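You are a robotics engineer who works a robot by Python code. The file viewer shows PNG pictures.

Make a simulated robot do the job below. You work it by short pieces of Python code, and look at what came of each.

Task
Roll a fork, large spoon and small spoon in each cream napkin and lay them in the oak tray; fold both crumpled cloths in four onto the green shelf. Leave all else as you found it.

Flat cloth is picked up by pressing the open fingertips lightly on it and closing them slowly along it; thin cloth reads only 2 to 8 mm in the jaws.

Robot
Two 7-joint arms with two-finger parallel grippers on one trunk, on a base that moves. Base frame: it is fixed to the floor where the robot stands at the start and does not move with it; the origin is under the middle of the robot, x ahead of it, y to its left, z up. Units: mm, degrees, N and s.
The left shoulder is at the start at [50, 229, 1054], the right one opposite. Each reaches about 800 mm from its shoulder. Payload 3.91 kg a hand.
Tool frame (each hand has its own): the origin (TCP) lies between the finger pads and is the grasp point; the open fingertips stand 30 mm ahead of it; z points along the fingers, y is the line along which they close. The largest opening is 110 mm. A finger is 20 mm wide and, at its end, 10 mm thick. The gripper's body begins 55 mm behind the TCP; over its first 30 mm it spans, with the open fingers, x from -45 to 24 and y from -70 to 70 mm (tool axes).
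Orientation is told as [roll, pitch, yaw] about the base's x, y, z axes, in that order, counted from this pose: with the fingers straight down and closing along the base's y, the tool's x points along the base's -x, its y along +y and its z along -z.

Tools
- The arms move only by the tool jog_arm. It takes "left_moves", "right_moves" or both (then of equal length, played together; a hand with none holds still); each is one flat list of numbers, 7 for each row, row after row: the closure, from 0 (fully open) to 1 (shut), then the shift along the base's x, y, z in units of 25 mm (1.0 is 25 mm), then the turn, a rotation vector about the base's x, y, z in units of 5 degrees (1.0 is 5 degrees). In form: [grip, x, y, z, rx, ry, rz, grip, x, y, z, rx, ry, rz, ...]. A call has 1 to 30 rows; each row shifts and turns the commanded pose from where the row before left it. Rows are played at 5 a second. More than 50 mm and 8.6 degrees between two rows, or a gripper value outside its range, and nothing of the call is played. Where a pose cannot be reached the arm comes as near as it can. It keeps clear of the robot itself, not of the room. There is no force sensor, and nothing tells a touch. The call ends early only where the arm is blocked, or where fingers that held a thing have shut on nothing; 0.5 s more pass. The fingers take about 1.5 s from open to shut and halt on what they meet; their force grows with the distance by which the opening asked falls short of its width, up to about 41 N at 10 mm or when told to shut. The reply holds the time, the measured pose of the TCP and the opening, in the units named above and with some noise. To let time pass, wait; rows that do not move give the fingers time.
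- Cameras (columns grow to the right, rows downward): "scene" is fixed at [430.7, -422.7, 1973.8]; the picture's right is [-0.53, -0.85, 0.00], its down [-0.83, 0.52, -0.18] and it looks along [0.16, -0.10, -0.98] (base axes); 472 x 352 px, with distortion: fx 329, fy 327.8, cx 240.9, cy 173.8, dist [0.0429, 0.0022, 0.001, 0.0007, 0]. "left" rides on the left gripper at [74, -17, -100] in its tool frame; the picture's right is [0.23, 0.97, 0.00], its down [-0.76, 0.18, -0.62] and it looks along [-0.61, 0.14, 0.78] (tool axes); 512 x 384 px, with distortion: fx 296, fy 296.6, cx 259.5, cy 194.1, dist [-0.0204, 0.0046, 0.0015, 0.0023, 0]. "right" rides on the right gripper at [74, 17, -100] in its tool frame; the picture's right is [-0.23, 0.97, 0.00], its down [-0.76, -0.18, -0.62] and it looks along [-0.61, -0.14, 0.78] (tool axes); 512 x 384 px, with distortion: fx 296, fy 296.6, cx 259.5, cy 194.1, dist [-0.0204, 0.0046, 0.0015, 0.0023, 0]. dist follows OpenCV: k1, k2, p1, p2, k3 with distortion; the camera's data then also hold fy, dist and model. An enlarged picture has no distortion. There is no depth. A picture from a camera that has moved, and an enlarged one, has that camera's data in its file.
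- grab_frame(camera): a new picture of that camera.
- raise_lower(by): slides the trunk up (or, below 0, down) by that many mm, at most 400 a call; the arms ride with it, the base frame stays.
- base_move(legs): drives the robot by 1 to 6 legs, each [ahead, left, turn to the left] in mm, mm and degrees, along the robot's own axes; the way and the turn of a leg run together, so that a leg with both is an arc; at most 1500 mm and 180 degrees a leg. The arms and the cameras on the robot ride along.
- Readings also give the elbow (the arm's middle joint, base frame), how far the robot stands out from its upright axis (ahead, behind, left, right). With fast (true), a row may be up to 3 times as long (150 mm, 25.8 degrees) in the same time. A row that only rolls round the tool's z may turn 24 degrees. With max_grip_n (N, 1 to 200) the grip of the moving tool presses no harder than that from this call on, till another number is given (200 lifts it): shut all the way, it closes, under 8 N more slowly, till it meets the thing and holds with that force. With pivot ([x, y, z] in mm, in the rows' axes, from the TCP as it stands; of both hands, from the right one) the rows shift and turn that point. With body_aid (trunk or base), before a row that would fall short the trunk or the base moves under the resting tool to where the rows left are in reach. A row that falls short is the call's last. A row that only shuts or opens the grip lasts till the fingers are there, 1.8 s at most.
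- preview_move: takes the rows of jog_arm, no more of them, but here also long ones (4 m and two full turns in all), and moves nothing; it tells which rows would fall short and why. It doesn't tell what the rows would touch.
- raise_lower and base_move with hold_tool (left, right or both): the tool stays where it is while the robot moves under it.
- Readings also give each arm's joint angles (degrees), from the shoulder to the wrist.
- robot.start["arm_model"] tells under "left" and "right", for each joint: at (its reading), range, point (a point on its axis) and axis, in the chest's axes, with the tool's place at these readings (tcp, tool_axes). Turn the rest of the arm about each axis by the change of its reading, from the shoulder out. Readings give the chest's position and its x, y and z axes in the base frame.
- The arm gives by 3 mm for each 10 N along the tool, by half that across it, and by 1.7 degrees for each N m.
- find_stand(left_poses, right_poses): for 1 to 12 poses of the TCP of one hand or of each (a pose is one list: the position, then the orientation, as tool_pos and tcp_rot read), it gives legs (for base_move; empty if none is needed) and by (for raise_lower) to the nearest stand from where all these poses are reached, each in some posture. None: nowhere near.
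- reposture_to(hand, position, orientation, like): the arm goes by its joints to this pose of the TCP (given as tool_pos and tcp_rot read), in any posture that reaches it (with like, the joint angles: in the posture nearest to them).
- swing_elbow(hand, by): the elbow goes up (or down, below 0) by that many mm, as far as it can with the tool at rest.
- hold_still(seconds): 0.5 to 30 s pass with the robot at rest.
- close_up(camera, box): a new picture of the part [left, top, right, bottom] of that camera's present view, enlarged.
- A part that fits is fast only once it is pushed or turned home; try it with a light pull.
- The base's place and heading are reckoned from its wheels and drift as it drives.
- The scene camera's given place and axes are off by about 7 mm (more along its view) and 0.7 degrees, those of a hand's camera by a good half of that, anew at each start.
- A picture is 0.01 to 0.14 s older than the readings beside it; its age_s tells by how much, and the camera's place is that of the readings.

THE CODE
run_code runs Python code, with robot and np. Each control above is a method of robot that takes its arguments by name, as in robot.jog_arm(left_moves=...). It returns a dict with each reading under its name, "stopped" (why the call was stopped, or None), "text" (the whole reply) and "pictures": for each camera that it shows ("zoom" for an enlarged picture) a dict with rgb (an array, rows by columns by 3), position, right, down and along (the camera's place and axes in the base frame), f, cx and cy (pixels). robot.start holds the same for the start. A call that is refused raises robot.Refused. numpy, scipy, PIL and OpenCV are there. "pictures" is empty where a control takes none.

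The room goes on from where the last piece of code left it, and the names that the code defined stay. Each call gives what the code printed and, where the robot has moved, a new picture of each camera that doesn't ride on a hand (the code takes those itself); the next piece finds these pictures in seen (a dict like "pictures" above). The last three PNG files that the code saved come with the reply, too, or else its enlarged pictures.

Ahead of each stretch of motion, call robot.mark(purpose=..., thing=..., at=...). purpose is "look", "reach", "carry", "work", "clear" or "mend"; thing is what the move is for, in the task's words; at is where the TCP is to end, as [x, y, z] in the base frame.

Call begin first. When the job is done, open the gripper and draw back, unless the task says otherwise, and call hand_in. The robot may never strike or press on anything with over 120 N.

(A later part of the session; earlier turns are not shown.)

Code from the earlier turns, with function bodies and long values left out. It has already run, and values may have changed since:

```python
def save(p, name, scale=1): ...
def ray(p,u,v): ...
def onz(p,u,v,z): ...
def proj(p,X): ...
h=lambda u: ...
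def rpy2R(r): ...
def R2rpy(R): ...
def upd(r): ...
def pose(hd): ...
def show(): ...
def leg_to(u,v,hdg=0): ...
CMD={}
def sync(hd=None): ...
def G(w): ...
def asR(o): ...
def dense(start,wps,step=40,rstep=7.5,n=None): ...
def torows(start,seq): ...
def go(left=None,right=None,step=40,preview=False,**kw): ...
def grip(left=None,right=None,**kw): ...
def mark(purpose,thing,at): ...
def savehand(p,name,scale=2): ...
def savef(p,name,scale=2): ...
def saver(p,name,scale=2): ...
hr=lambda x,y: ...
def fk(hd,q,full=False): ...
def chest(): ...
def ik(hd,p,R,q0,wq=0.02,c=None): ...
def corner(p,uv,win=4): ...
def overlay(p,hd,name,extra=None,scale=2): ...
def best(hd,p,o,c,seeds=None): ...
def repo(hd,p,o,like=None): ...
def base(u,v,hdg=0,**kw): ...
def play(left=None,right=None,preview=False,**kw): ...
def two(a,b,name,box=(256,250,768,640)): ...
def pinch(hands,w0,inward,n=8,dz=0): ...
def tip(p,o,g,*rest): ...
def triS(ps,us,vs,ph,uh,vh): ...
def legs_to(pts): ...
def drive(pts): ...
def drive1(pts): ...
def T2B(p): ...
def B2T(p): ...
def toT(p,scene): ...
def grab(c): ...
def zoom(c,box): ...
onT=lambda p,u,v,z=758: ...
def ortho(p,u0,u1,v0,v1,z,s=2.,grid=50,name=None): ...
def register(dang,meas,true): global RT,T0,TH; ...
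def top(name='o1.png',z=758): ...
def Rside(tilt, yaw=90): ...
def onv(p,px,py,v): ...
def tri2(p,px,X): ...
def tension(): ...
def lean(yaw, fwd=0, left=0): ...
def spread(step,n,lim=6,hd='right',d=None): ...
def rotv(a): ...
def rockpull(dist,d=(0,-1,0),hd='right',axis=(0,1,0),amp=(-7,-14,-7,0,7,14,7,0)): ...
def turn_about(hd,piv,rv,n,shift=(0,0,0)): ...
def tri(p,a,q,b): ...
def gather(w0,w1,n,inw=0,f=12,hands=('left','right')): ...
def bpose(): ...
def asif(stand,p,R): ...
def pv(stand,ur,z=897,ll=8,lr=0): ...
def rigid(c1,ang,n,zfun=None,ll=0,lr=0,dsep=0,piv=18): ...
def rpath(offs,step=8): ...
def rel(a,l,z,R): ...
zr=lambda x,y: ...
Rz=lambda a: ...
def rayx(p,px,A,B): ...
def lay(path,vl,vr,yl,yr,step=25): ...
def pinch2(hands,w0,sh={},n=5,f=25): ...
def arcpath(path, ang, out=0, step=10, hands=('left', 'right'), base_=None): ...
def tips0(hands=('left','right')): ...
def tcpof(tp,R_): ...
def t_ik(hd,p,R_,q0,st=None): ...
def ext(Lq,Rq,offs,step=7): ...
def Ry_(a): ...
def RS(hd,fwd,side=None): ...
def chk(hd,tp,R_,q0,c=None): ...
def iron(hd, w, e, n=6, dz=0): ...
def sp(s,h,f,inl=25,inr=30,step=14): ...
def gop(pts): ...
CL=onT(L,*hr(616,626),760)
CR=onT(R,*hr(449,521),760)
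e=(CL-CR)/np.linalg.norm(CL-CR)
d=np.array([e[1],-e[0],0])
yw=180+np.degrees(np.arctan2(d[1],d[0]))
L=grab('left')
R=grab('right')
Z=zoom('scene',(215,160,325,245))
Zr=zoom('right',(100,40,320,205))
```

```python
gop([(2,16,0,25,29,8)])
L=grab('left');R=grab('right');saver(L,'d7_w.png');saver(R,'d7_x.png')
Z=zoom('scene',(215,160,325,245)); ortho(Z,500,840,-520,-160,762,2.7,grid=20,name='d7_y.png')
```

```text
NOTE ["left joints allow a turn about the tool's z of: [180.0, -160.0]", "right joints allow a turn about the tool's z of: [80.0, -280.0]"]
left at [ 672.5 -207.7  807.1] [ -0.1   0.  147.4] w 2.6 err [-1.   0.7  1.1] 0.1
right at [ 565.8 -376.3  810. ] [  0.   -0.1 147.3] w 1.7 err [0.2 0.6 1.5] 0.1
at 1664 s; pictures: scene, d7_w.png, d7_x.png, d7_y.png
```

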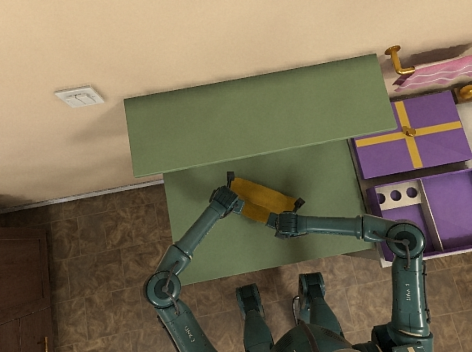

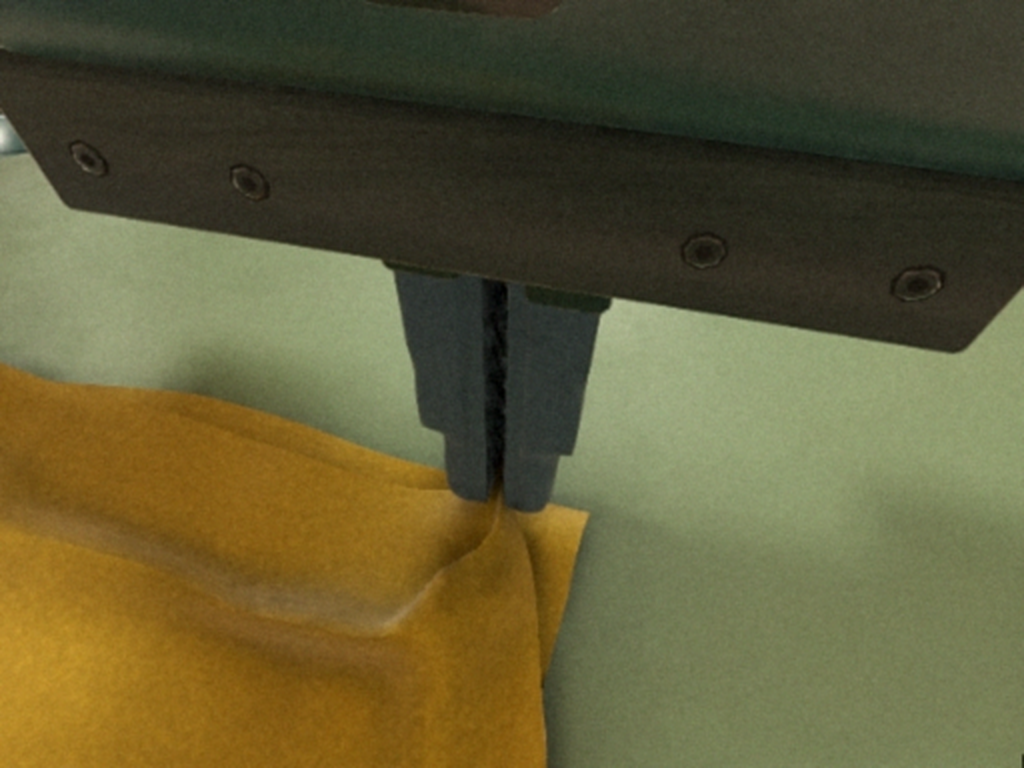

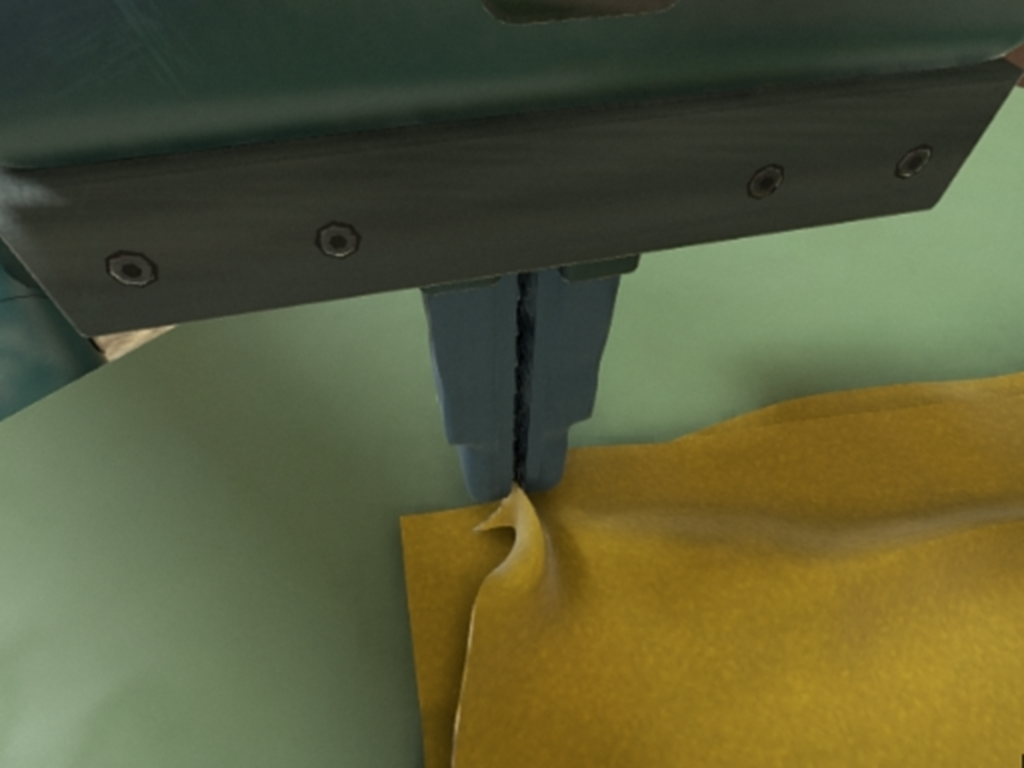

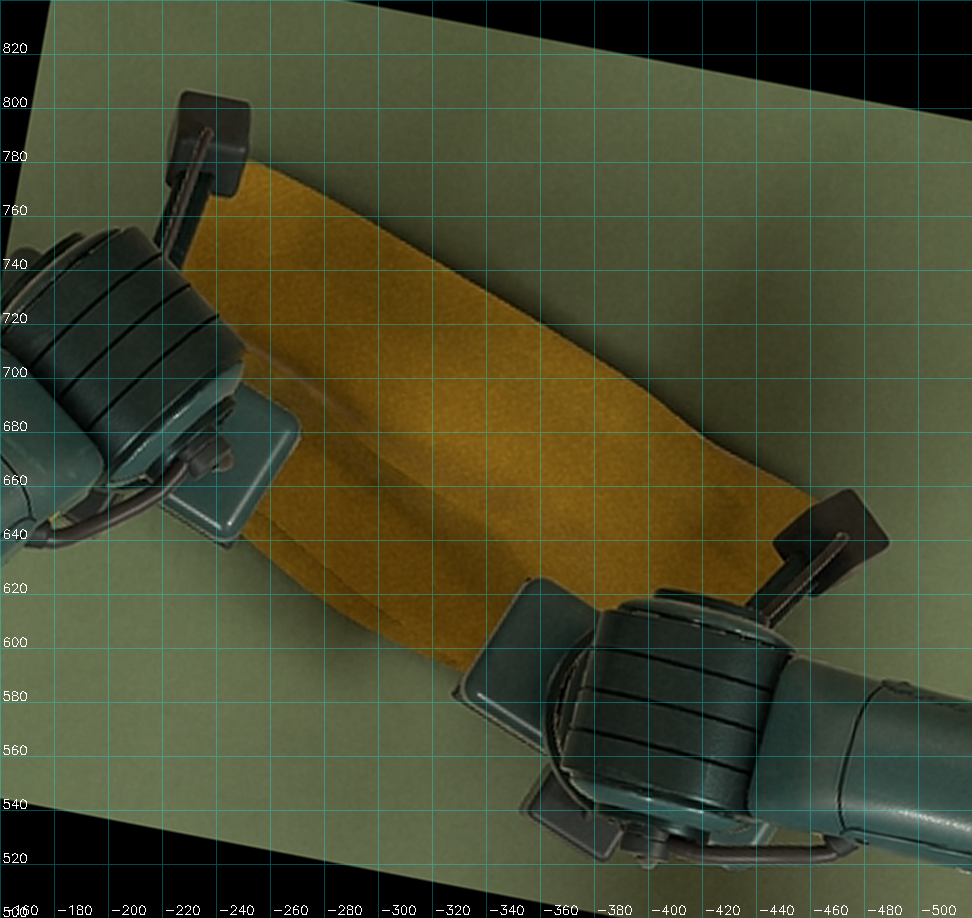

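```python
gop([(1,1.0,0,25,28,6)])
play(left=iron('left',32,e,n=5),right=iron('right',36,-e,n=5))
mark('clear','yellow cloth folded in half',(680,-195,845))
pl=CMD['left'][0];pr=CMD['right'][0];Rv=CMD['left'][1]
go(left=[(pl+[0,0,55],Rv,G(34),20)],right=[(pr+[0,0,55],Rv,G(36),20)])
L=grab('left');R=grab('right');saver(L,'d7_z.png');saver(R,'d8_a.png')
Z=zoom('scene',(215,160,325,245)); ortho(Z,500,840,-520,-160,762,2.7,grid=20,name='d8_b.png')
```

```text
NOTE ["left joints allow a turn about the tool's z of: [180.0, -160.0]", "right joints allow a turn about the tool's z of: [80.0, -280.0]"]
left at [ 671.9 -207.2  791.9] [ -0.1   0.  147.4] w 2.6 err [-0.8  0.7  0.9] 0.1
right at [ 564.7 -375.8  794.8] [  0.   -0.2 147.3] w 1.7 err [0.4 1.4 1.3] 0.2
NOTE ["left joints allow a turn about the tool's z of: [180.0, -170.0]", "right joints allow a turn about the tool's z of: [80.0, -280.0]"]
left at [ 680.8 -193.2  791.9] [ -0.1   0.  147.3] w 31.7 err [-0.5  1.2  0.9] 0.1
right at [ 554.5 -391.4  794.9] [  0.   -0.1 147.3] w 35.6 err [-0.   0.9  1.4] 0.1
NOTE ["left joints allow a turn about the tool's z of: [180.0, -170.0]", "right joints allow a turn about the tool's z of: [80.0, -280.0]"]
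left at [ 680.7 -193.5  846.4] [ -0.1   0.  147.4] w 34.6 err [-0.6  0.9  0.4] 0.1
right at [ 554.4 -391.6  850.1] [  0.   -0.2 147.3] w 35.6 err [-0.1  0.7  1.6] 0.2
at 1668 s; pictures: scene, d7_z.png, d8_a.png, d8_b.png
```

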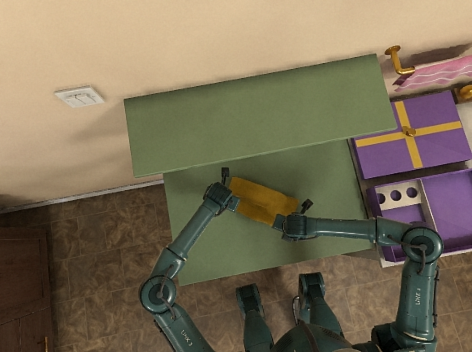

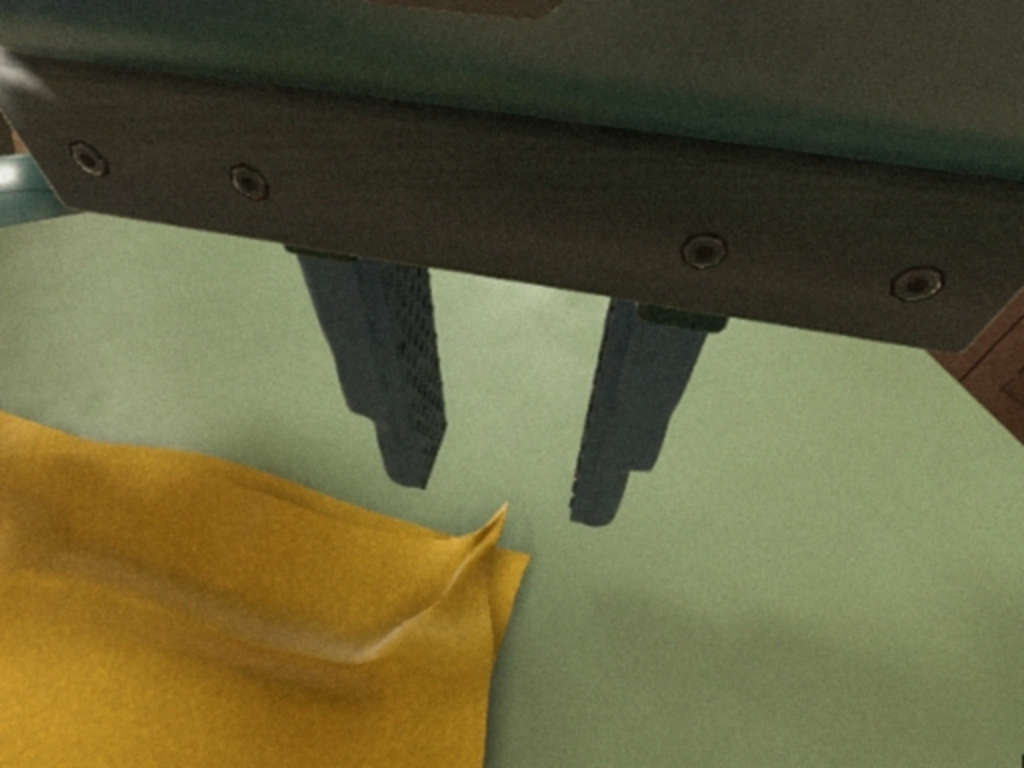

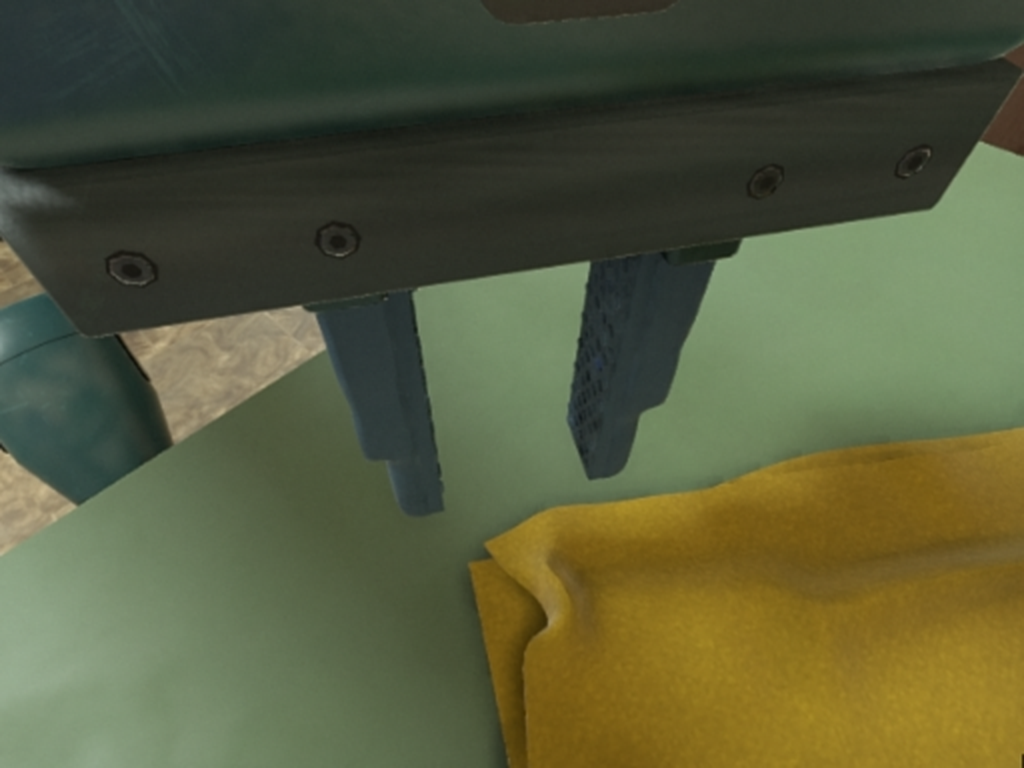

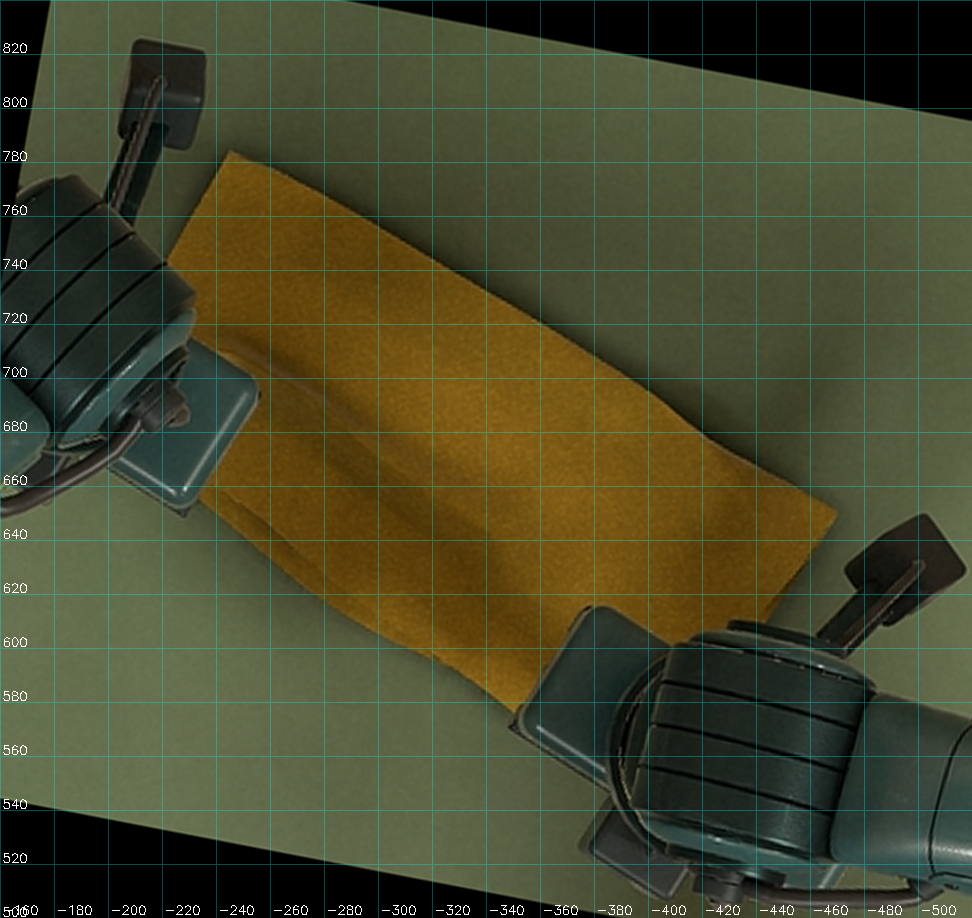

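```python
mark('reach','middle of the halved yellow cloth',(618,-294,792))
drive1([(208,-335,0)])
L=grab('left');R=grab('right');saver(L,'d8_c.png');saver(R,'d8_d.png')
```

```text
left [ 758.1 -169.2  845.8] [ -0.1   0.  147.9] w 34.6 q [102.3, 27.8, -113.5, 75.9, -74.8, 75.8, 11.8] elb [ 533.7   20.2 1104. ]
right [ 633.4 -368.4  849.4] [  0.1  -0.2 147.8] w 35.6 q [109.5, 16.1, -115.6, 98.9, -73.1, 68.3, 107.5] elb [ 544.3 -635.5 1144.8]
base [ 203.  -340.4] -0.0 chest z 1052.3 t 1668.9 stopped None out [650.0, 300.0, 430.0, 360.0]
at 1669 s; pictures: scene, d8_c.png, d8_d.png
```

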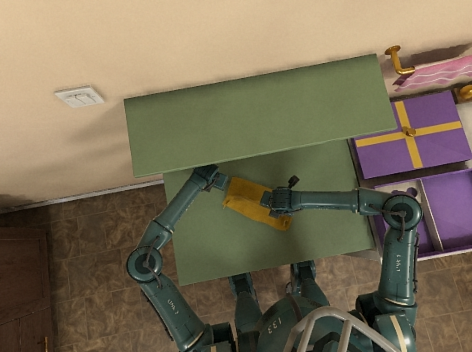

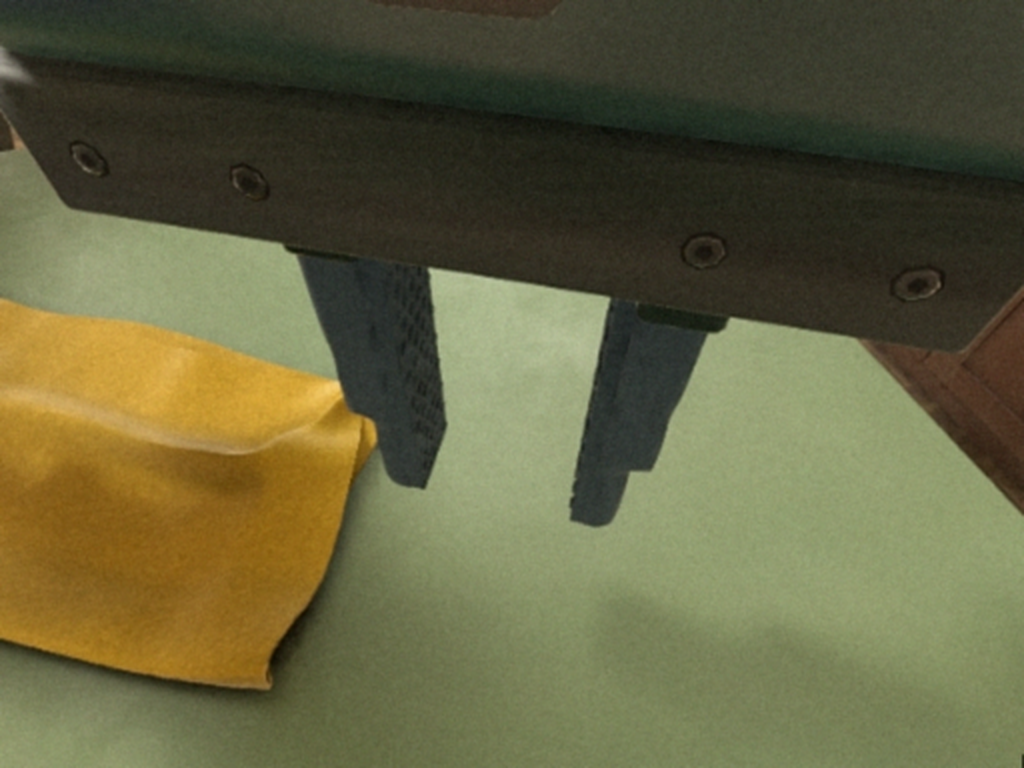

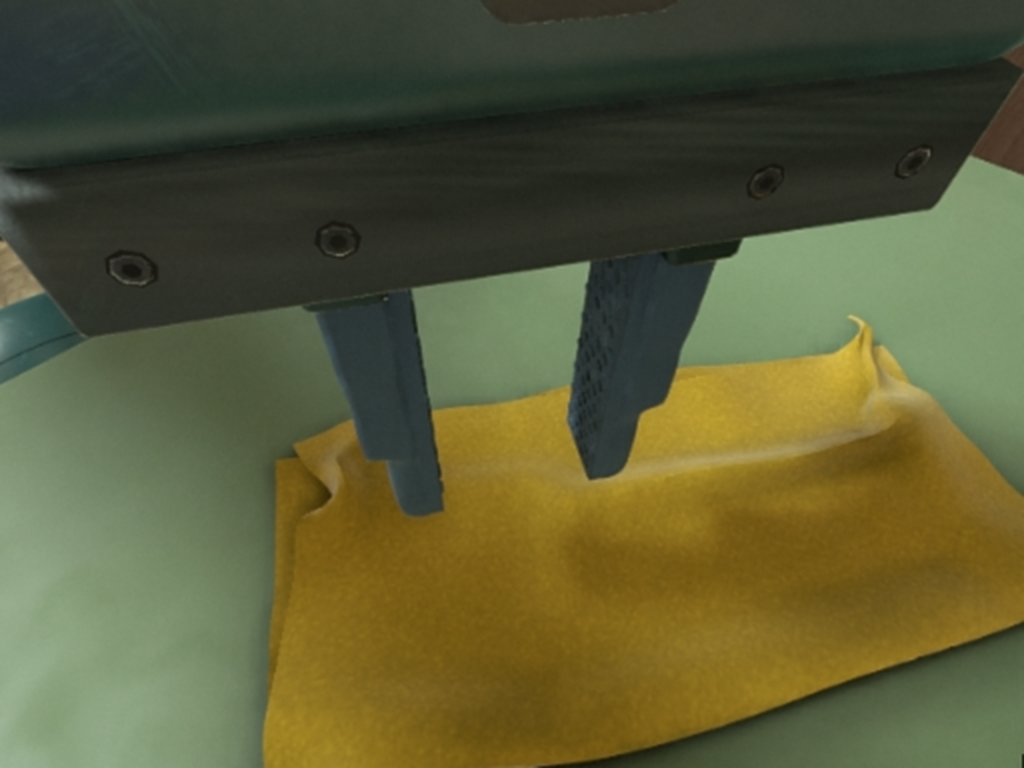

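```python
print(onT(R,*hr(276,461),760),onT(R,*hr(886,346),760),onT(L,*hr(270,688),765))
Rn=Rz(-32)@lean(180,7)
go(left=[tip((680,-215,822),lean(148,2),G(36),35),tip((616,-290,800),Rn,G(36),30)],
   right=[tip((670,-440,825),lean(148,0),G(36),35),tip((700,-490,820),Rz(-32)@lean(180,-4),G(36),30)])
L=grab('left');saver(L,'d8_e.png')
ortho(L,530,720,-420,-170,762,4,grid=10,name='d8_f.png')
```

```text
[ 547.9 -402.   760. ] [ 685.6 -186.7  760. ] [ 776.7 -242.8  765. ]
NOTE ["left joints allow a turn about the tool's z of: [220.0, -120.0]", "right joints allow a turn about the tool's z of: [100.0, -250.0]"]
left at [ 612.4 -287.9  830.4] [  0.1   7.  148.1] w 34.6 err [-0.5  0.2  0.6] 0.1
right at [ 701.  -490.   849.8] [ -0.2  -3.9 148.1] w 35.6 err [-0.8  1.1 -0.1] 0.2
at 1671 s; pictures: scene, d8_e.png, d8_f.png
```

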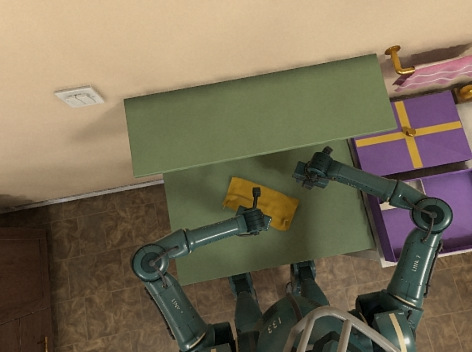

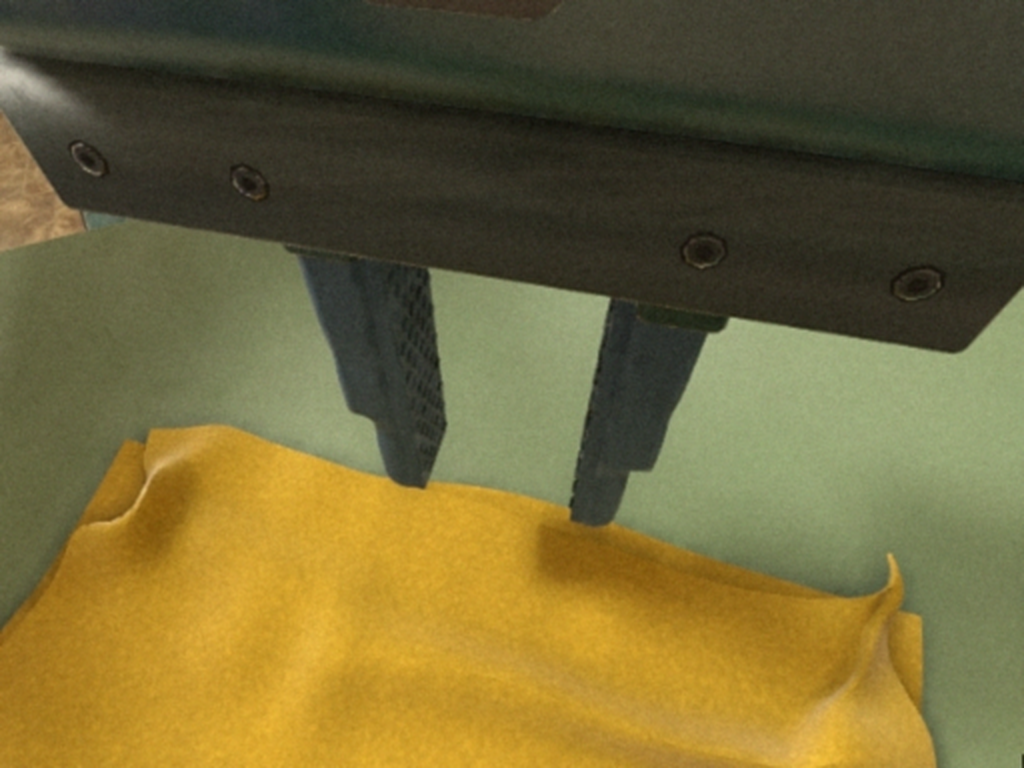

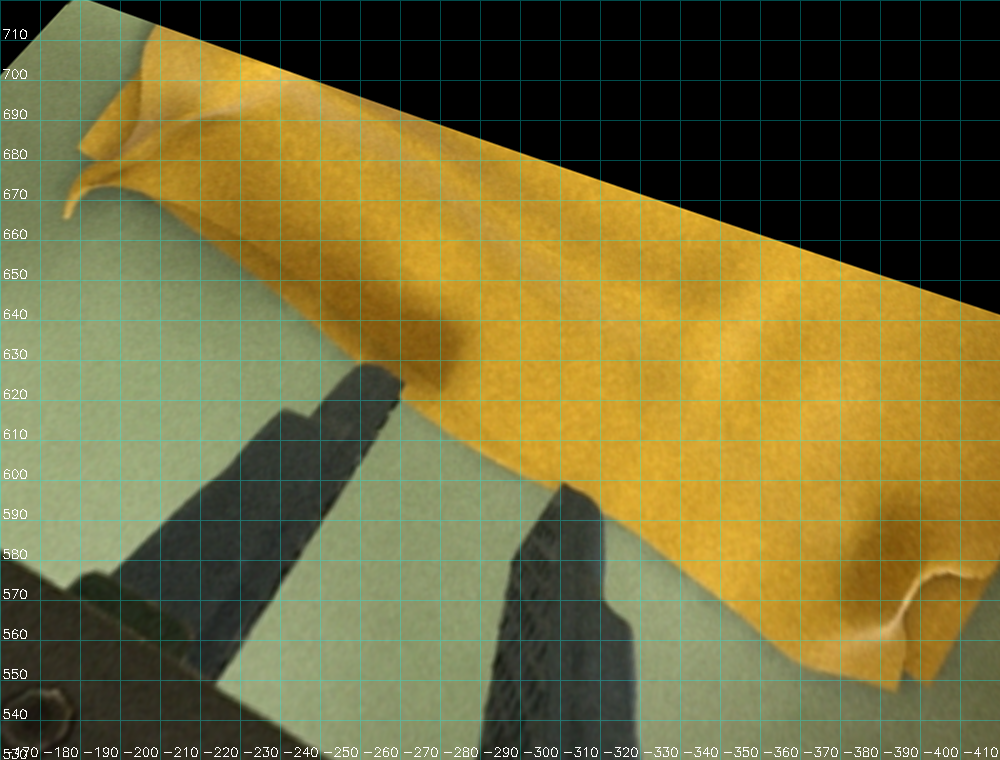

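```python
Rn=Rz(-32)@lean(180,6)
go(left=[tip((618,-297.5,778),Rn,G(38),14),tip((618,-297.5,759.8),Rn,G(38),7)])
L0=grab('left')
pinch2(['left'],38,{},n=8)
L=grab('left');two(L0,L,'d8_g.png')
go(left=[tip((618,-297.5,775),Rz(-32)@lean(180,22),1.0,8)])
L=grab('left');saver(L,'d8_h.png')
Z=zoom('scene',(215,160,325,245)); ortho(Z,500,840,-520,-160,762,2.7,grid=20,name='d8_i.png')
```

```text
NOTE ["left joints allow a turn about the tool's z of: [220.0, -120.0]"]
left at [ 615.2 -296.   791.4] [ -0.1   6.1 148.1] w 38.0 err [-0.1 -0.2  1.8] 0.2
NOTE ["left joints allow a turn about the tool's z of: [220.0, -120.0]"]
left at [ 615.6 -296.2  791.4] [  0.    6.1 148.1] w 3.0 err [ 0.3 -0.3  1.8] 0.1
NOTE ["left joints allow a turn about the tool's z of: [260.0, -160.0]"]
left at [ 608.3 -291.4  803.8] [  0.2  22.1 148.1] w 3.0 err [-0.2  0.1  1. ] 0.2
at 1683 s; pictures: scene, d8_g.png, d8_h.png, d8_i.png
```

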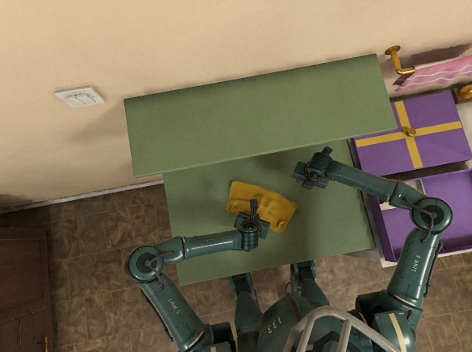

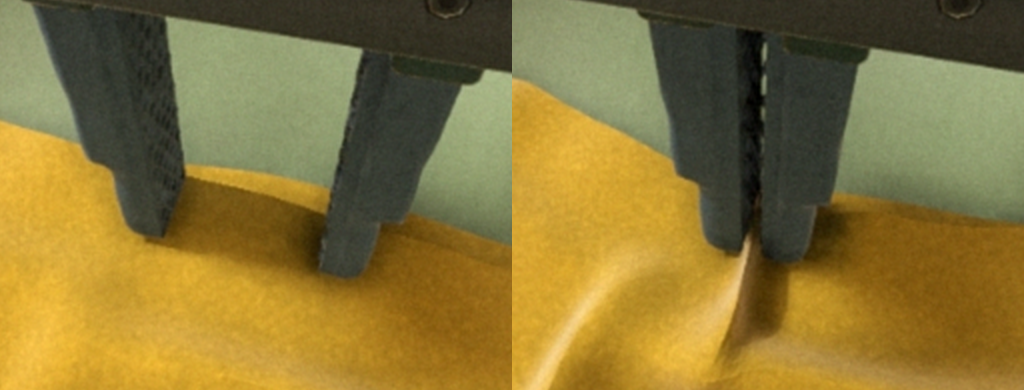

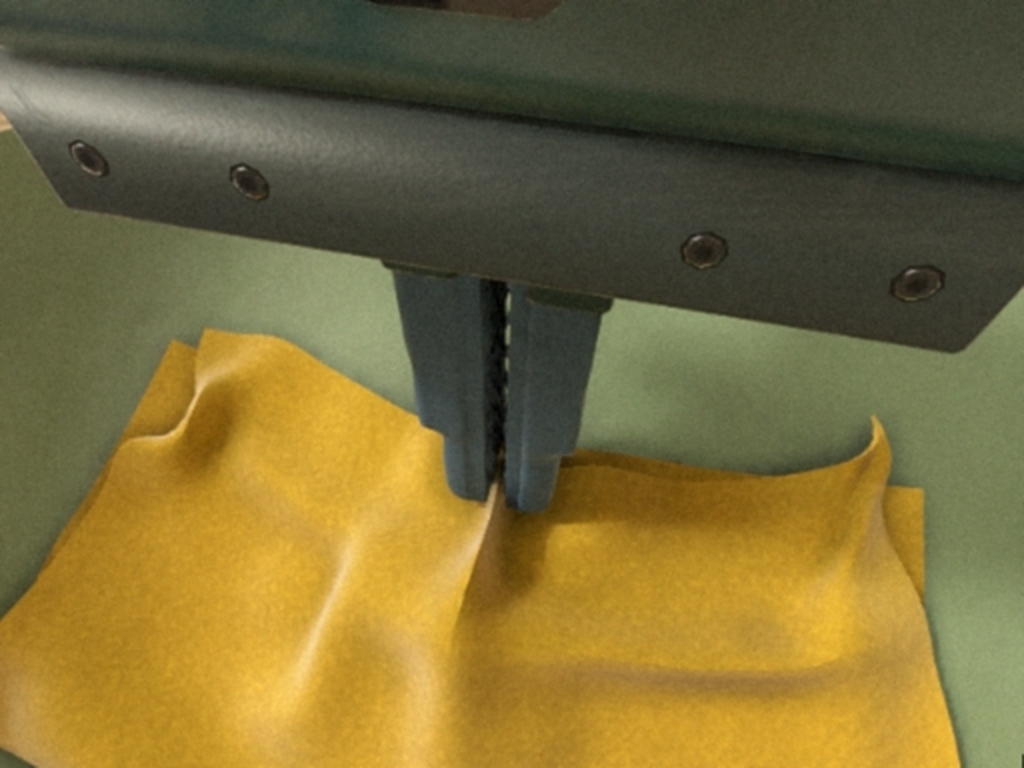

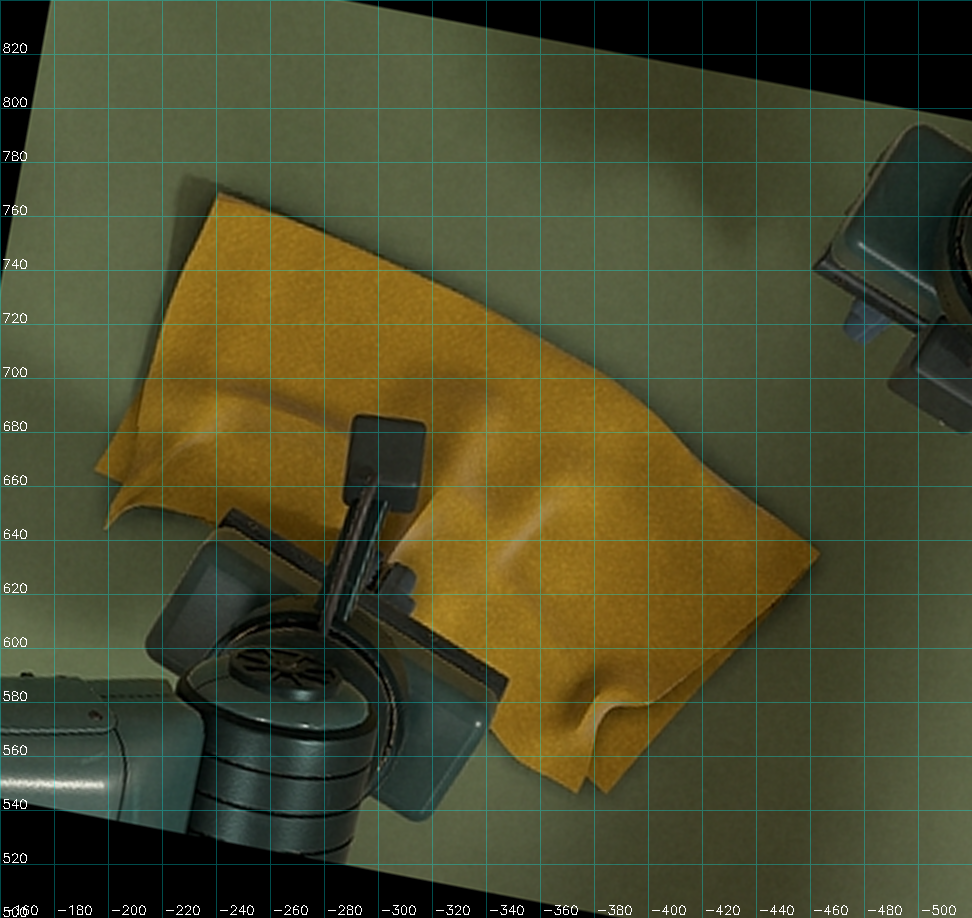

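```python
Rf=Rz(-31)@lean(180,-10)
go(right=[tip((712,-420,812),Rf,G(38),30),tip((700,-351,795),Rf,G(38),22)])
R=grab('right');saver(R,'d8_j.png')
ortho(R,600,790,-480,-220,765,3.8,grid=10,name='d8_k.png')
```

```text
NOTE ["right joints allow a turn about the tool's z of: [100.0, -260.0]"]
right at [ 703.9 -352.6  823.9] [ -0.2 -10.  149.2] w 38.9 err [-0.6  1.1 -0.6] 0.3
at 1685 s; pictures: scene, d8_j.png, d8_k.png
```

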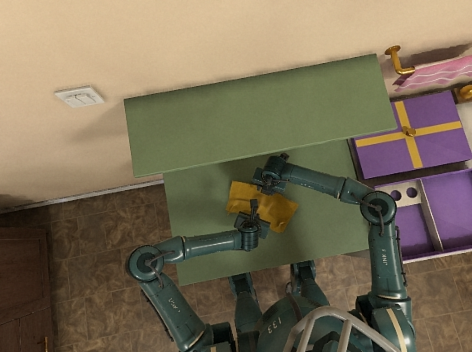

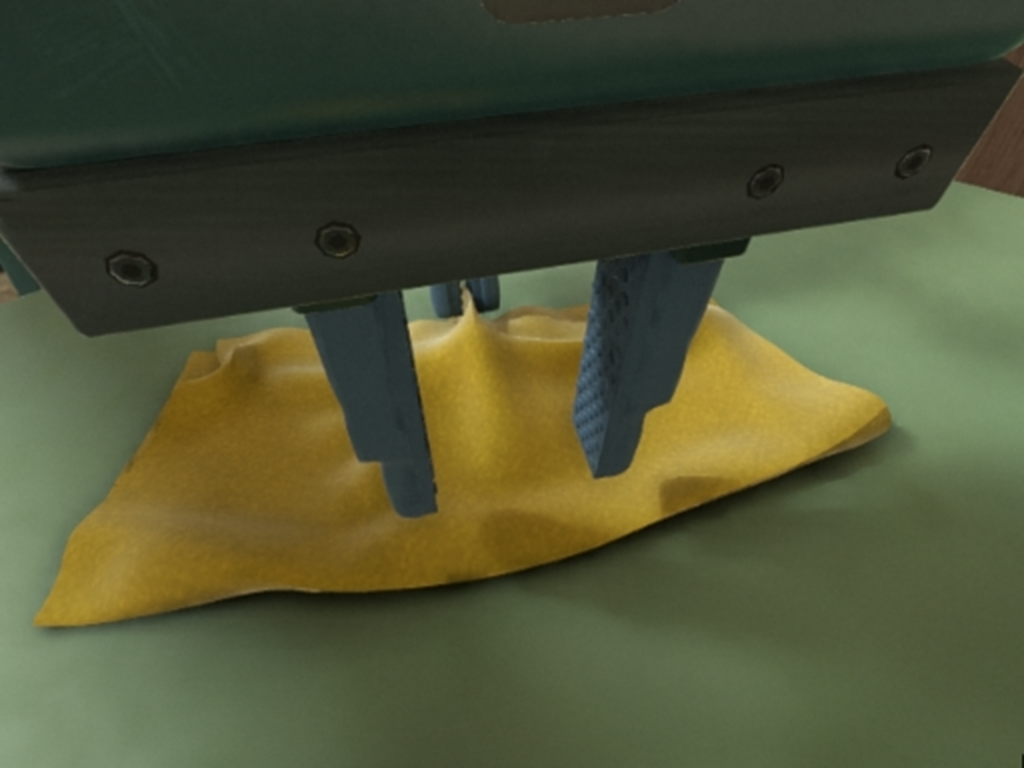

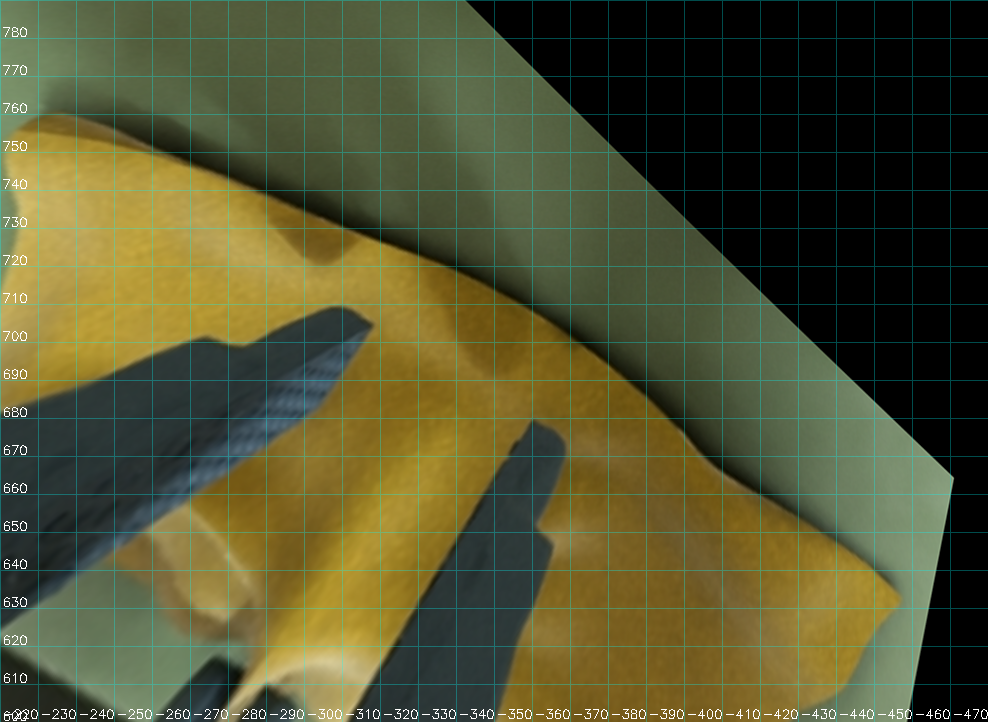

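```python
go(right=[tip((697.5,-347.3,778),Rf,G(38),12),tip((697.5,-347.3,762.8),Rf,G(38),7)])
pinch2(['right'],38,{},n=8)
R=grab('right');saver(R,'d8_l.png')
mark('carry','yellow cloth folded in four to green shelf',(790,-290,1225))
RnL=Rz(-32)@lean(180,17);RfR=Rz(-32)@lean(180,-13)
go(left=[tip((618,-297.5,790),Rz(-32)@lean(180,20),1.0,8),tip((617,-297,830),RnL,1.0,10)],
   right=[tip((697.5,-347.3,785),Rf,1.0,8),tip((697.5,-347.3,832),RfR,1.0,10)])
print(tension())
R=grab('right');L=grab('left');saver(R,'d8_m.png');saver(L,'d8_n.png')
```

```text
NOTE ["right joints allow a turn about the tool's z of: [90.0, -260.0]"]
right at [ 701.9 -349.   794.2] [ -0.3 -10.  149.2] w 37.6 err [-0.   1.   1.9] 0.4
NOTE ["right joints allow a turn about the tool's z of: [90.0, -260.0]"]
right at [ 701.9 -349.4  794.2] [  0.   -9.8 149.1] w 3.3 err [-0.1  0.6  1.9] 0.2
NOTE ["left joints allow a turn about the tool's z of: [230.0, -110.0]", "right joints allow a turn about the tool's z of: [100.0, -260.0]"]
left at [ 609.5 -292.7  859.2] [  0.2  17.2 148. ] w 3.0 err [-0.1 -0.3  0.5] 0.3
right at [ 702.3 -350.4  861.5] [ -0.1 -13.1 148.2] w 2.0 err [-0.9  0.5  0.3] 0.2
1.1684236327224253
at 1692 s; pictures: scene, d8_l.png, d8_m.png, d8_n.png
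```

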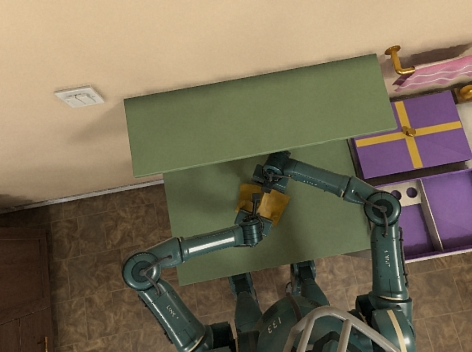

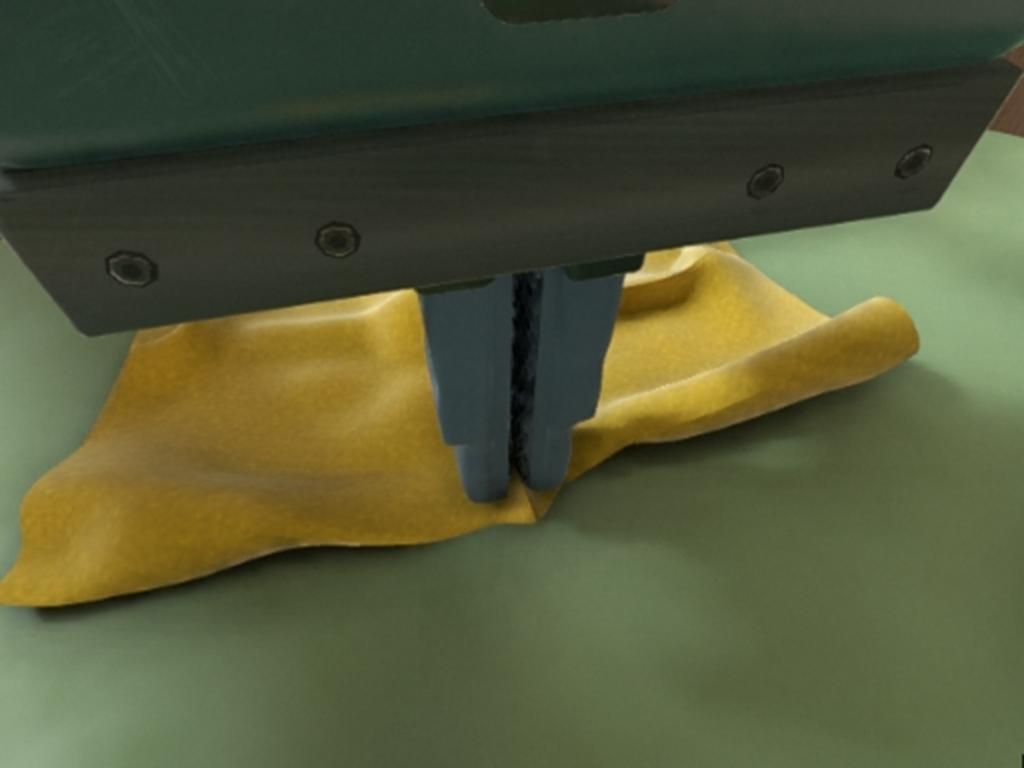

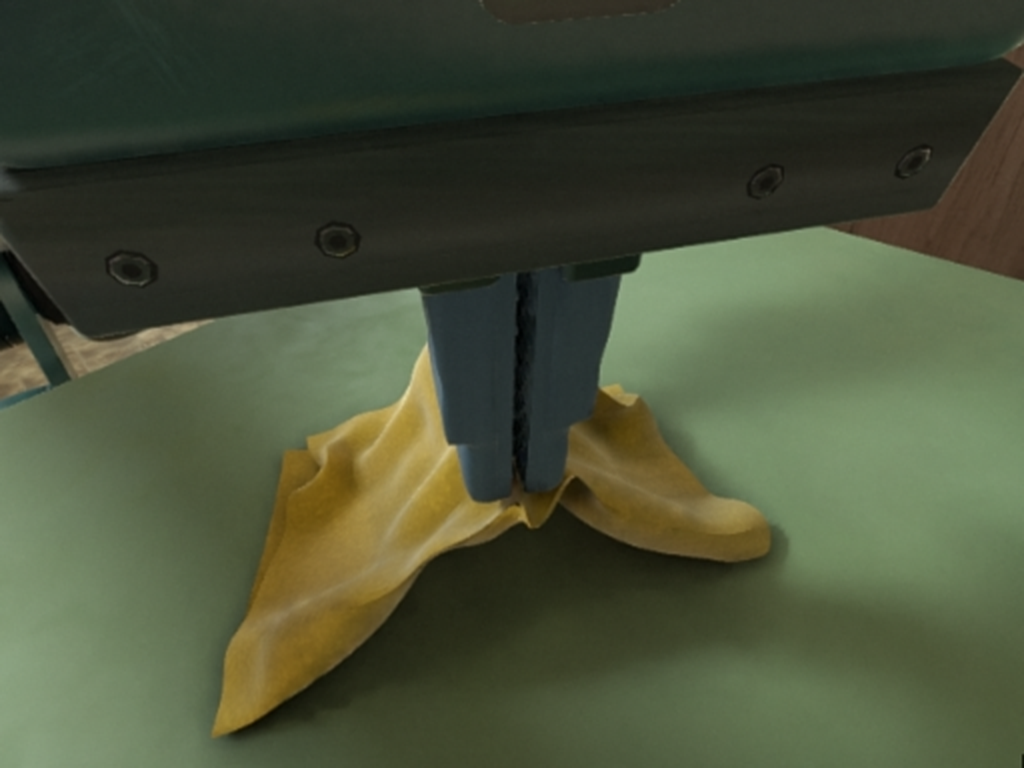

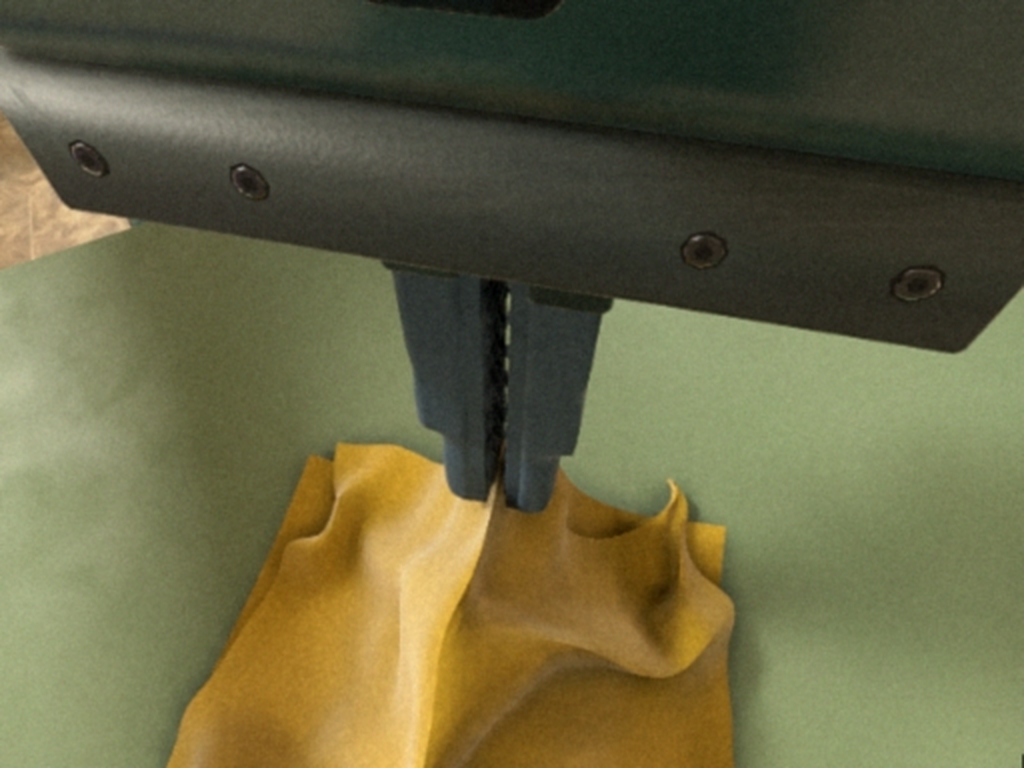

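```python
go(left=[tip((610,-293,905),RnL,1.0,14)],right=[tip((690.5,-343.3,907),RfR,1.0,14)])
R=grab('right');L=grab('left');saver(R,'d8_o.png');saver(L,'d8_p.png')
Z=zoom('scene',(225,165,305,225)); save(Z,'d8_q.png')
```

```text
NOTE ["left joints allow a turn about the tool's z of: [220.0, -140.0]", "right joints allow a turn about the tool's z of: [100.0, -260.0]", 'stopped in row 6 (right hand): the arm was blocked; the commanded pose is now the measured one']
STOPPED stopped in row 6 (right hand): the arm was blocked; the commanded pose is now the measured one ['right']
left [ 604.  -288.7  923.4] [  0.1  17.2 148. ] w 3.0 q [117.0, 30.2, -107.9, 120.1, -86.0, 65.5, 56.7] elb [ 506.9   30.8 1172. ]
right [ 691.5 -350.   911.3] [  1.6 -13.6 148.1] w 2.0 q [106.1, 11.3, -107.4, 72.0, -56.8, 84.0, 87.1] elb [ 553.8 -608.  1131.2]
base [ 209.3 -337.2] 0.2 chest z 1052.0 t 1693.5 stopped stopped in row 6 (right hand): the arm was blocked; the commanded pose is now the measured one out [580.0, 300.0, 430.0, 340.0]
Traceback (most recent call last):
  File "code440", line 1, in <module>
    go(left=[tip((610,-293,905),RnL,1.0,14)],right=[tip((690.5,-343.3,907),RfR,1.0,14)])
    ~~^^^^^^^^^^^^^^^^^^^^^^^^^^^^^^^^^^^^^^^^^^^^^^^^^^^^^^^^^^^^^^^^^^^^^^^^^^^^^^^^^^
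  File "code7", line 58, in go
    return play(preview=preview,**s,**kw)
  File "code36", line 21, in play
    show(); raise RuntimeError('stopped')
            ^^^^^^^^^^^^^^^^^^^^^^^^^^^^^
RuntimeError: stopped
at 1694 s; pictures: scene
```

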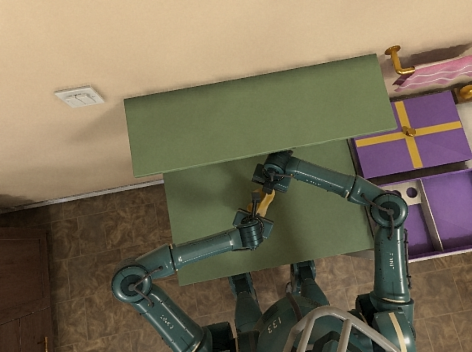

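```python
print(CMD['left'][0],CMD['right'][0])
R=grab('right');L=grab('left');saver(R,'d8_o.png');saver(L,'d8_p.png')
Z=zoom('scene',(225,135,325,225)); save(Z,'d8_q.png')
```

```text
[ 604.  -288.7  923.4] [ 691.5 -350.   911.3]
at 1695 s; pictures: d8_o.png, d8_p.png, d8_q.png
```

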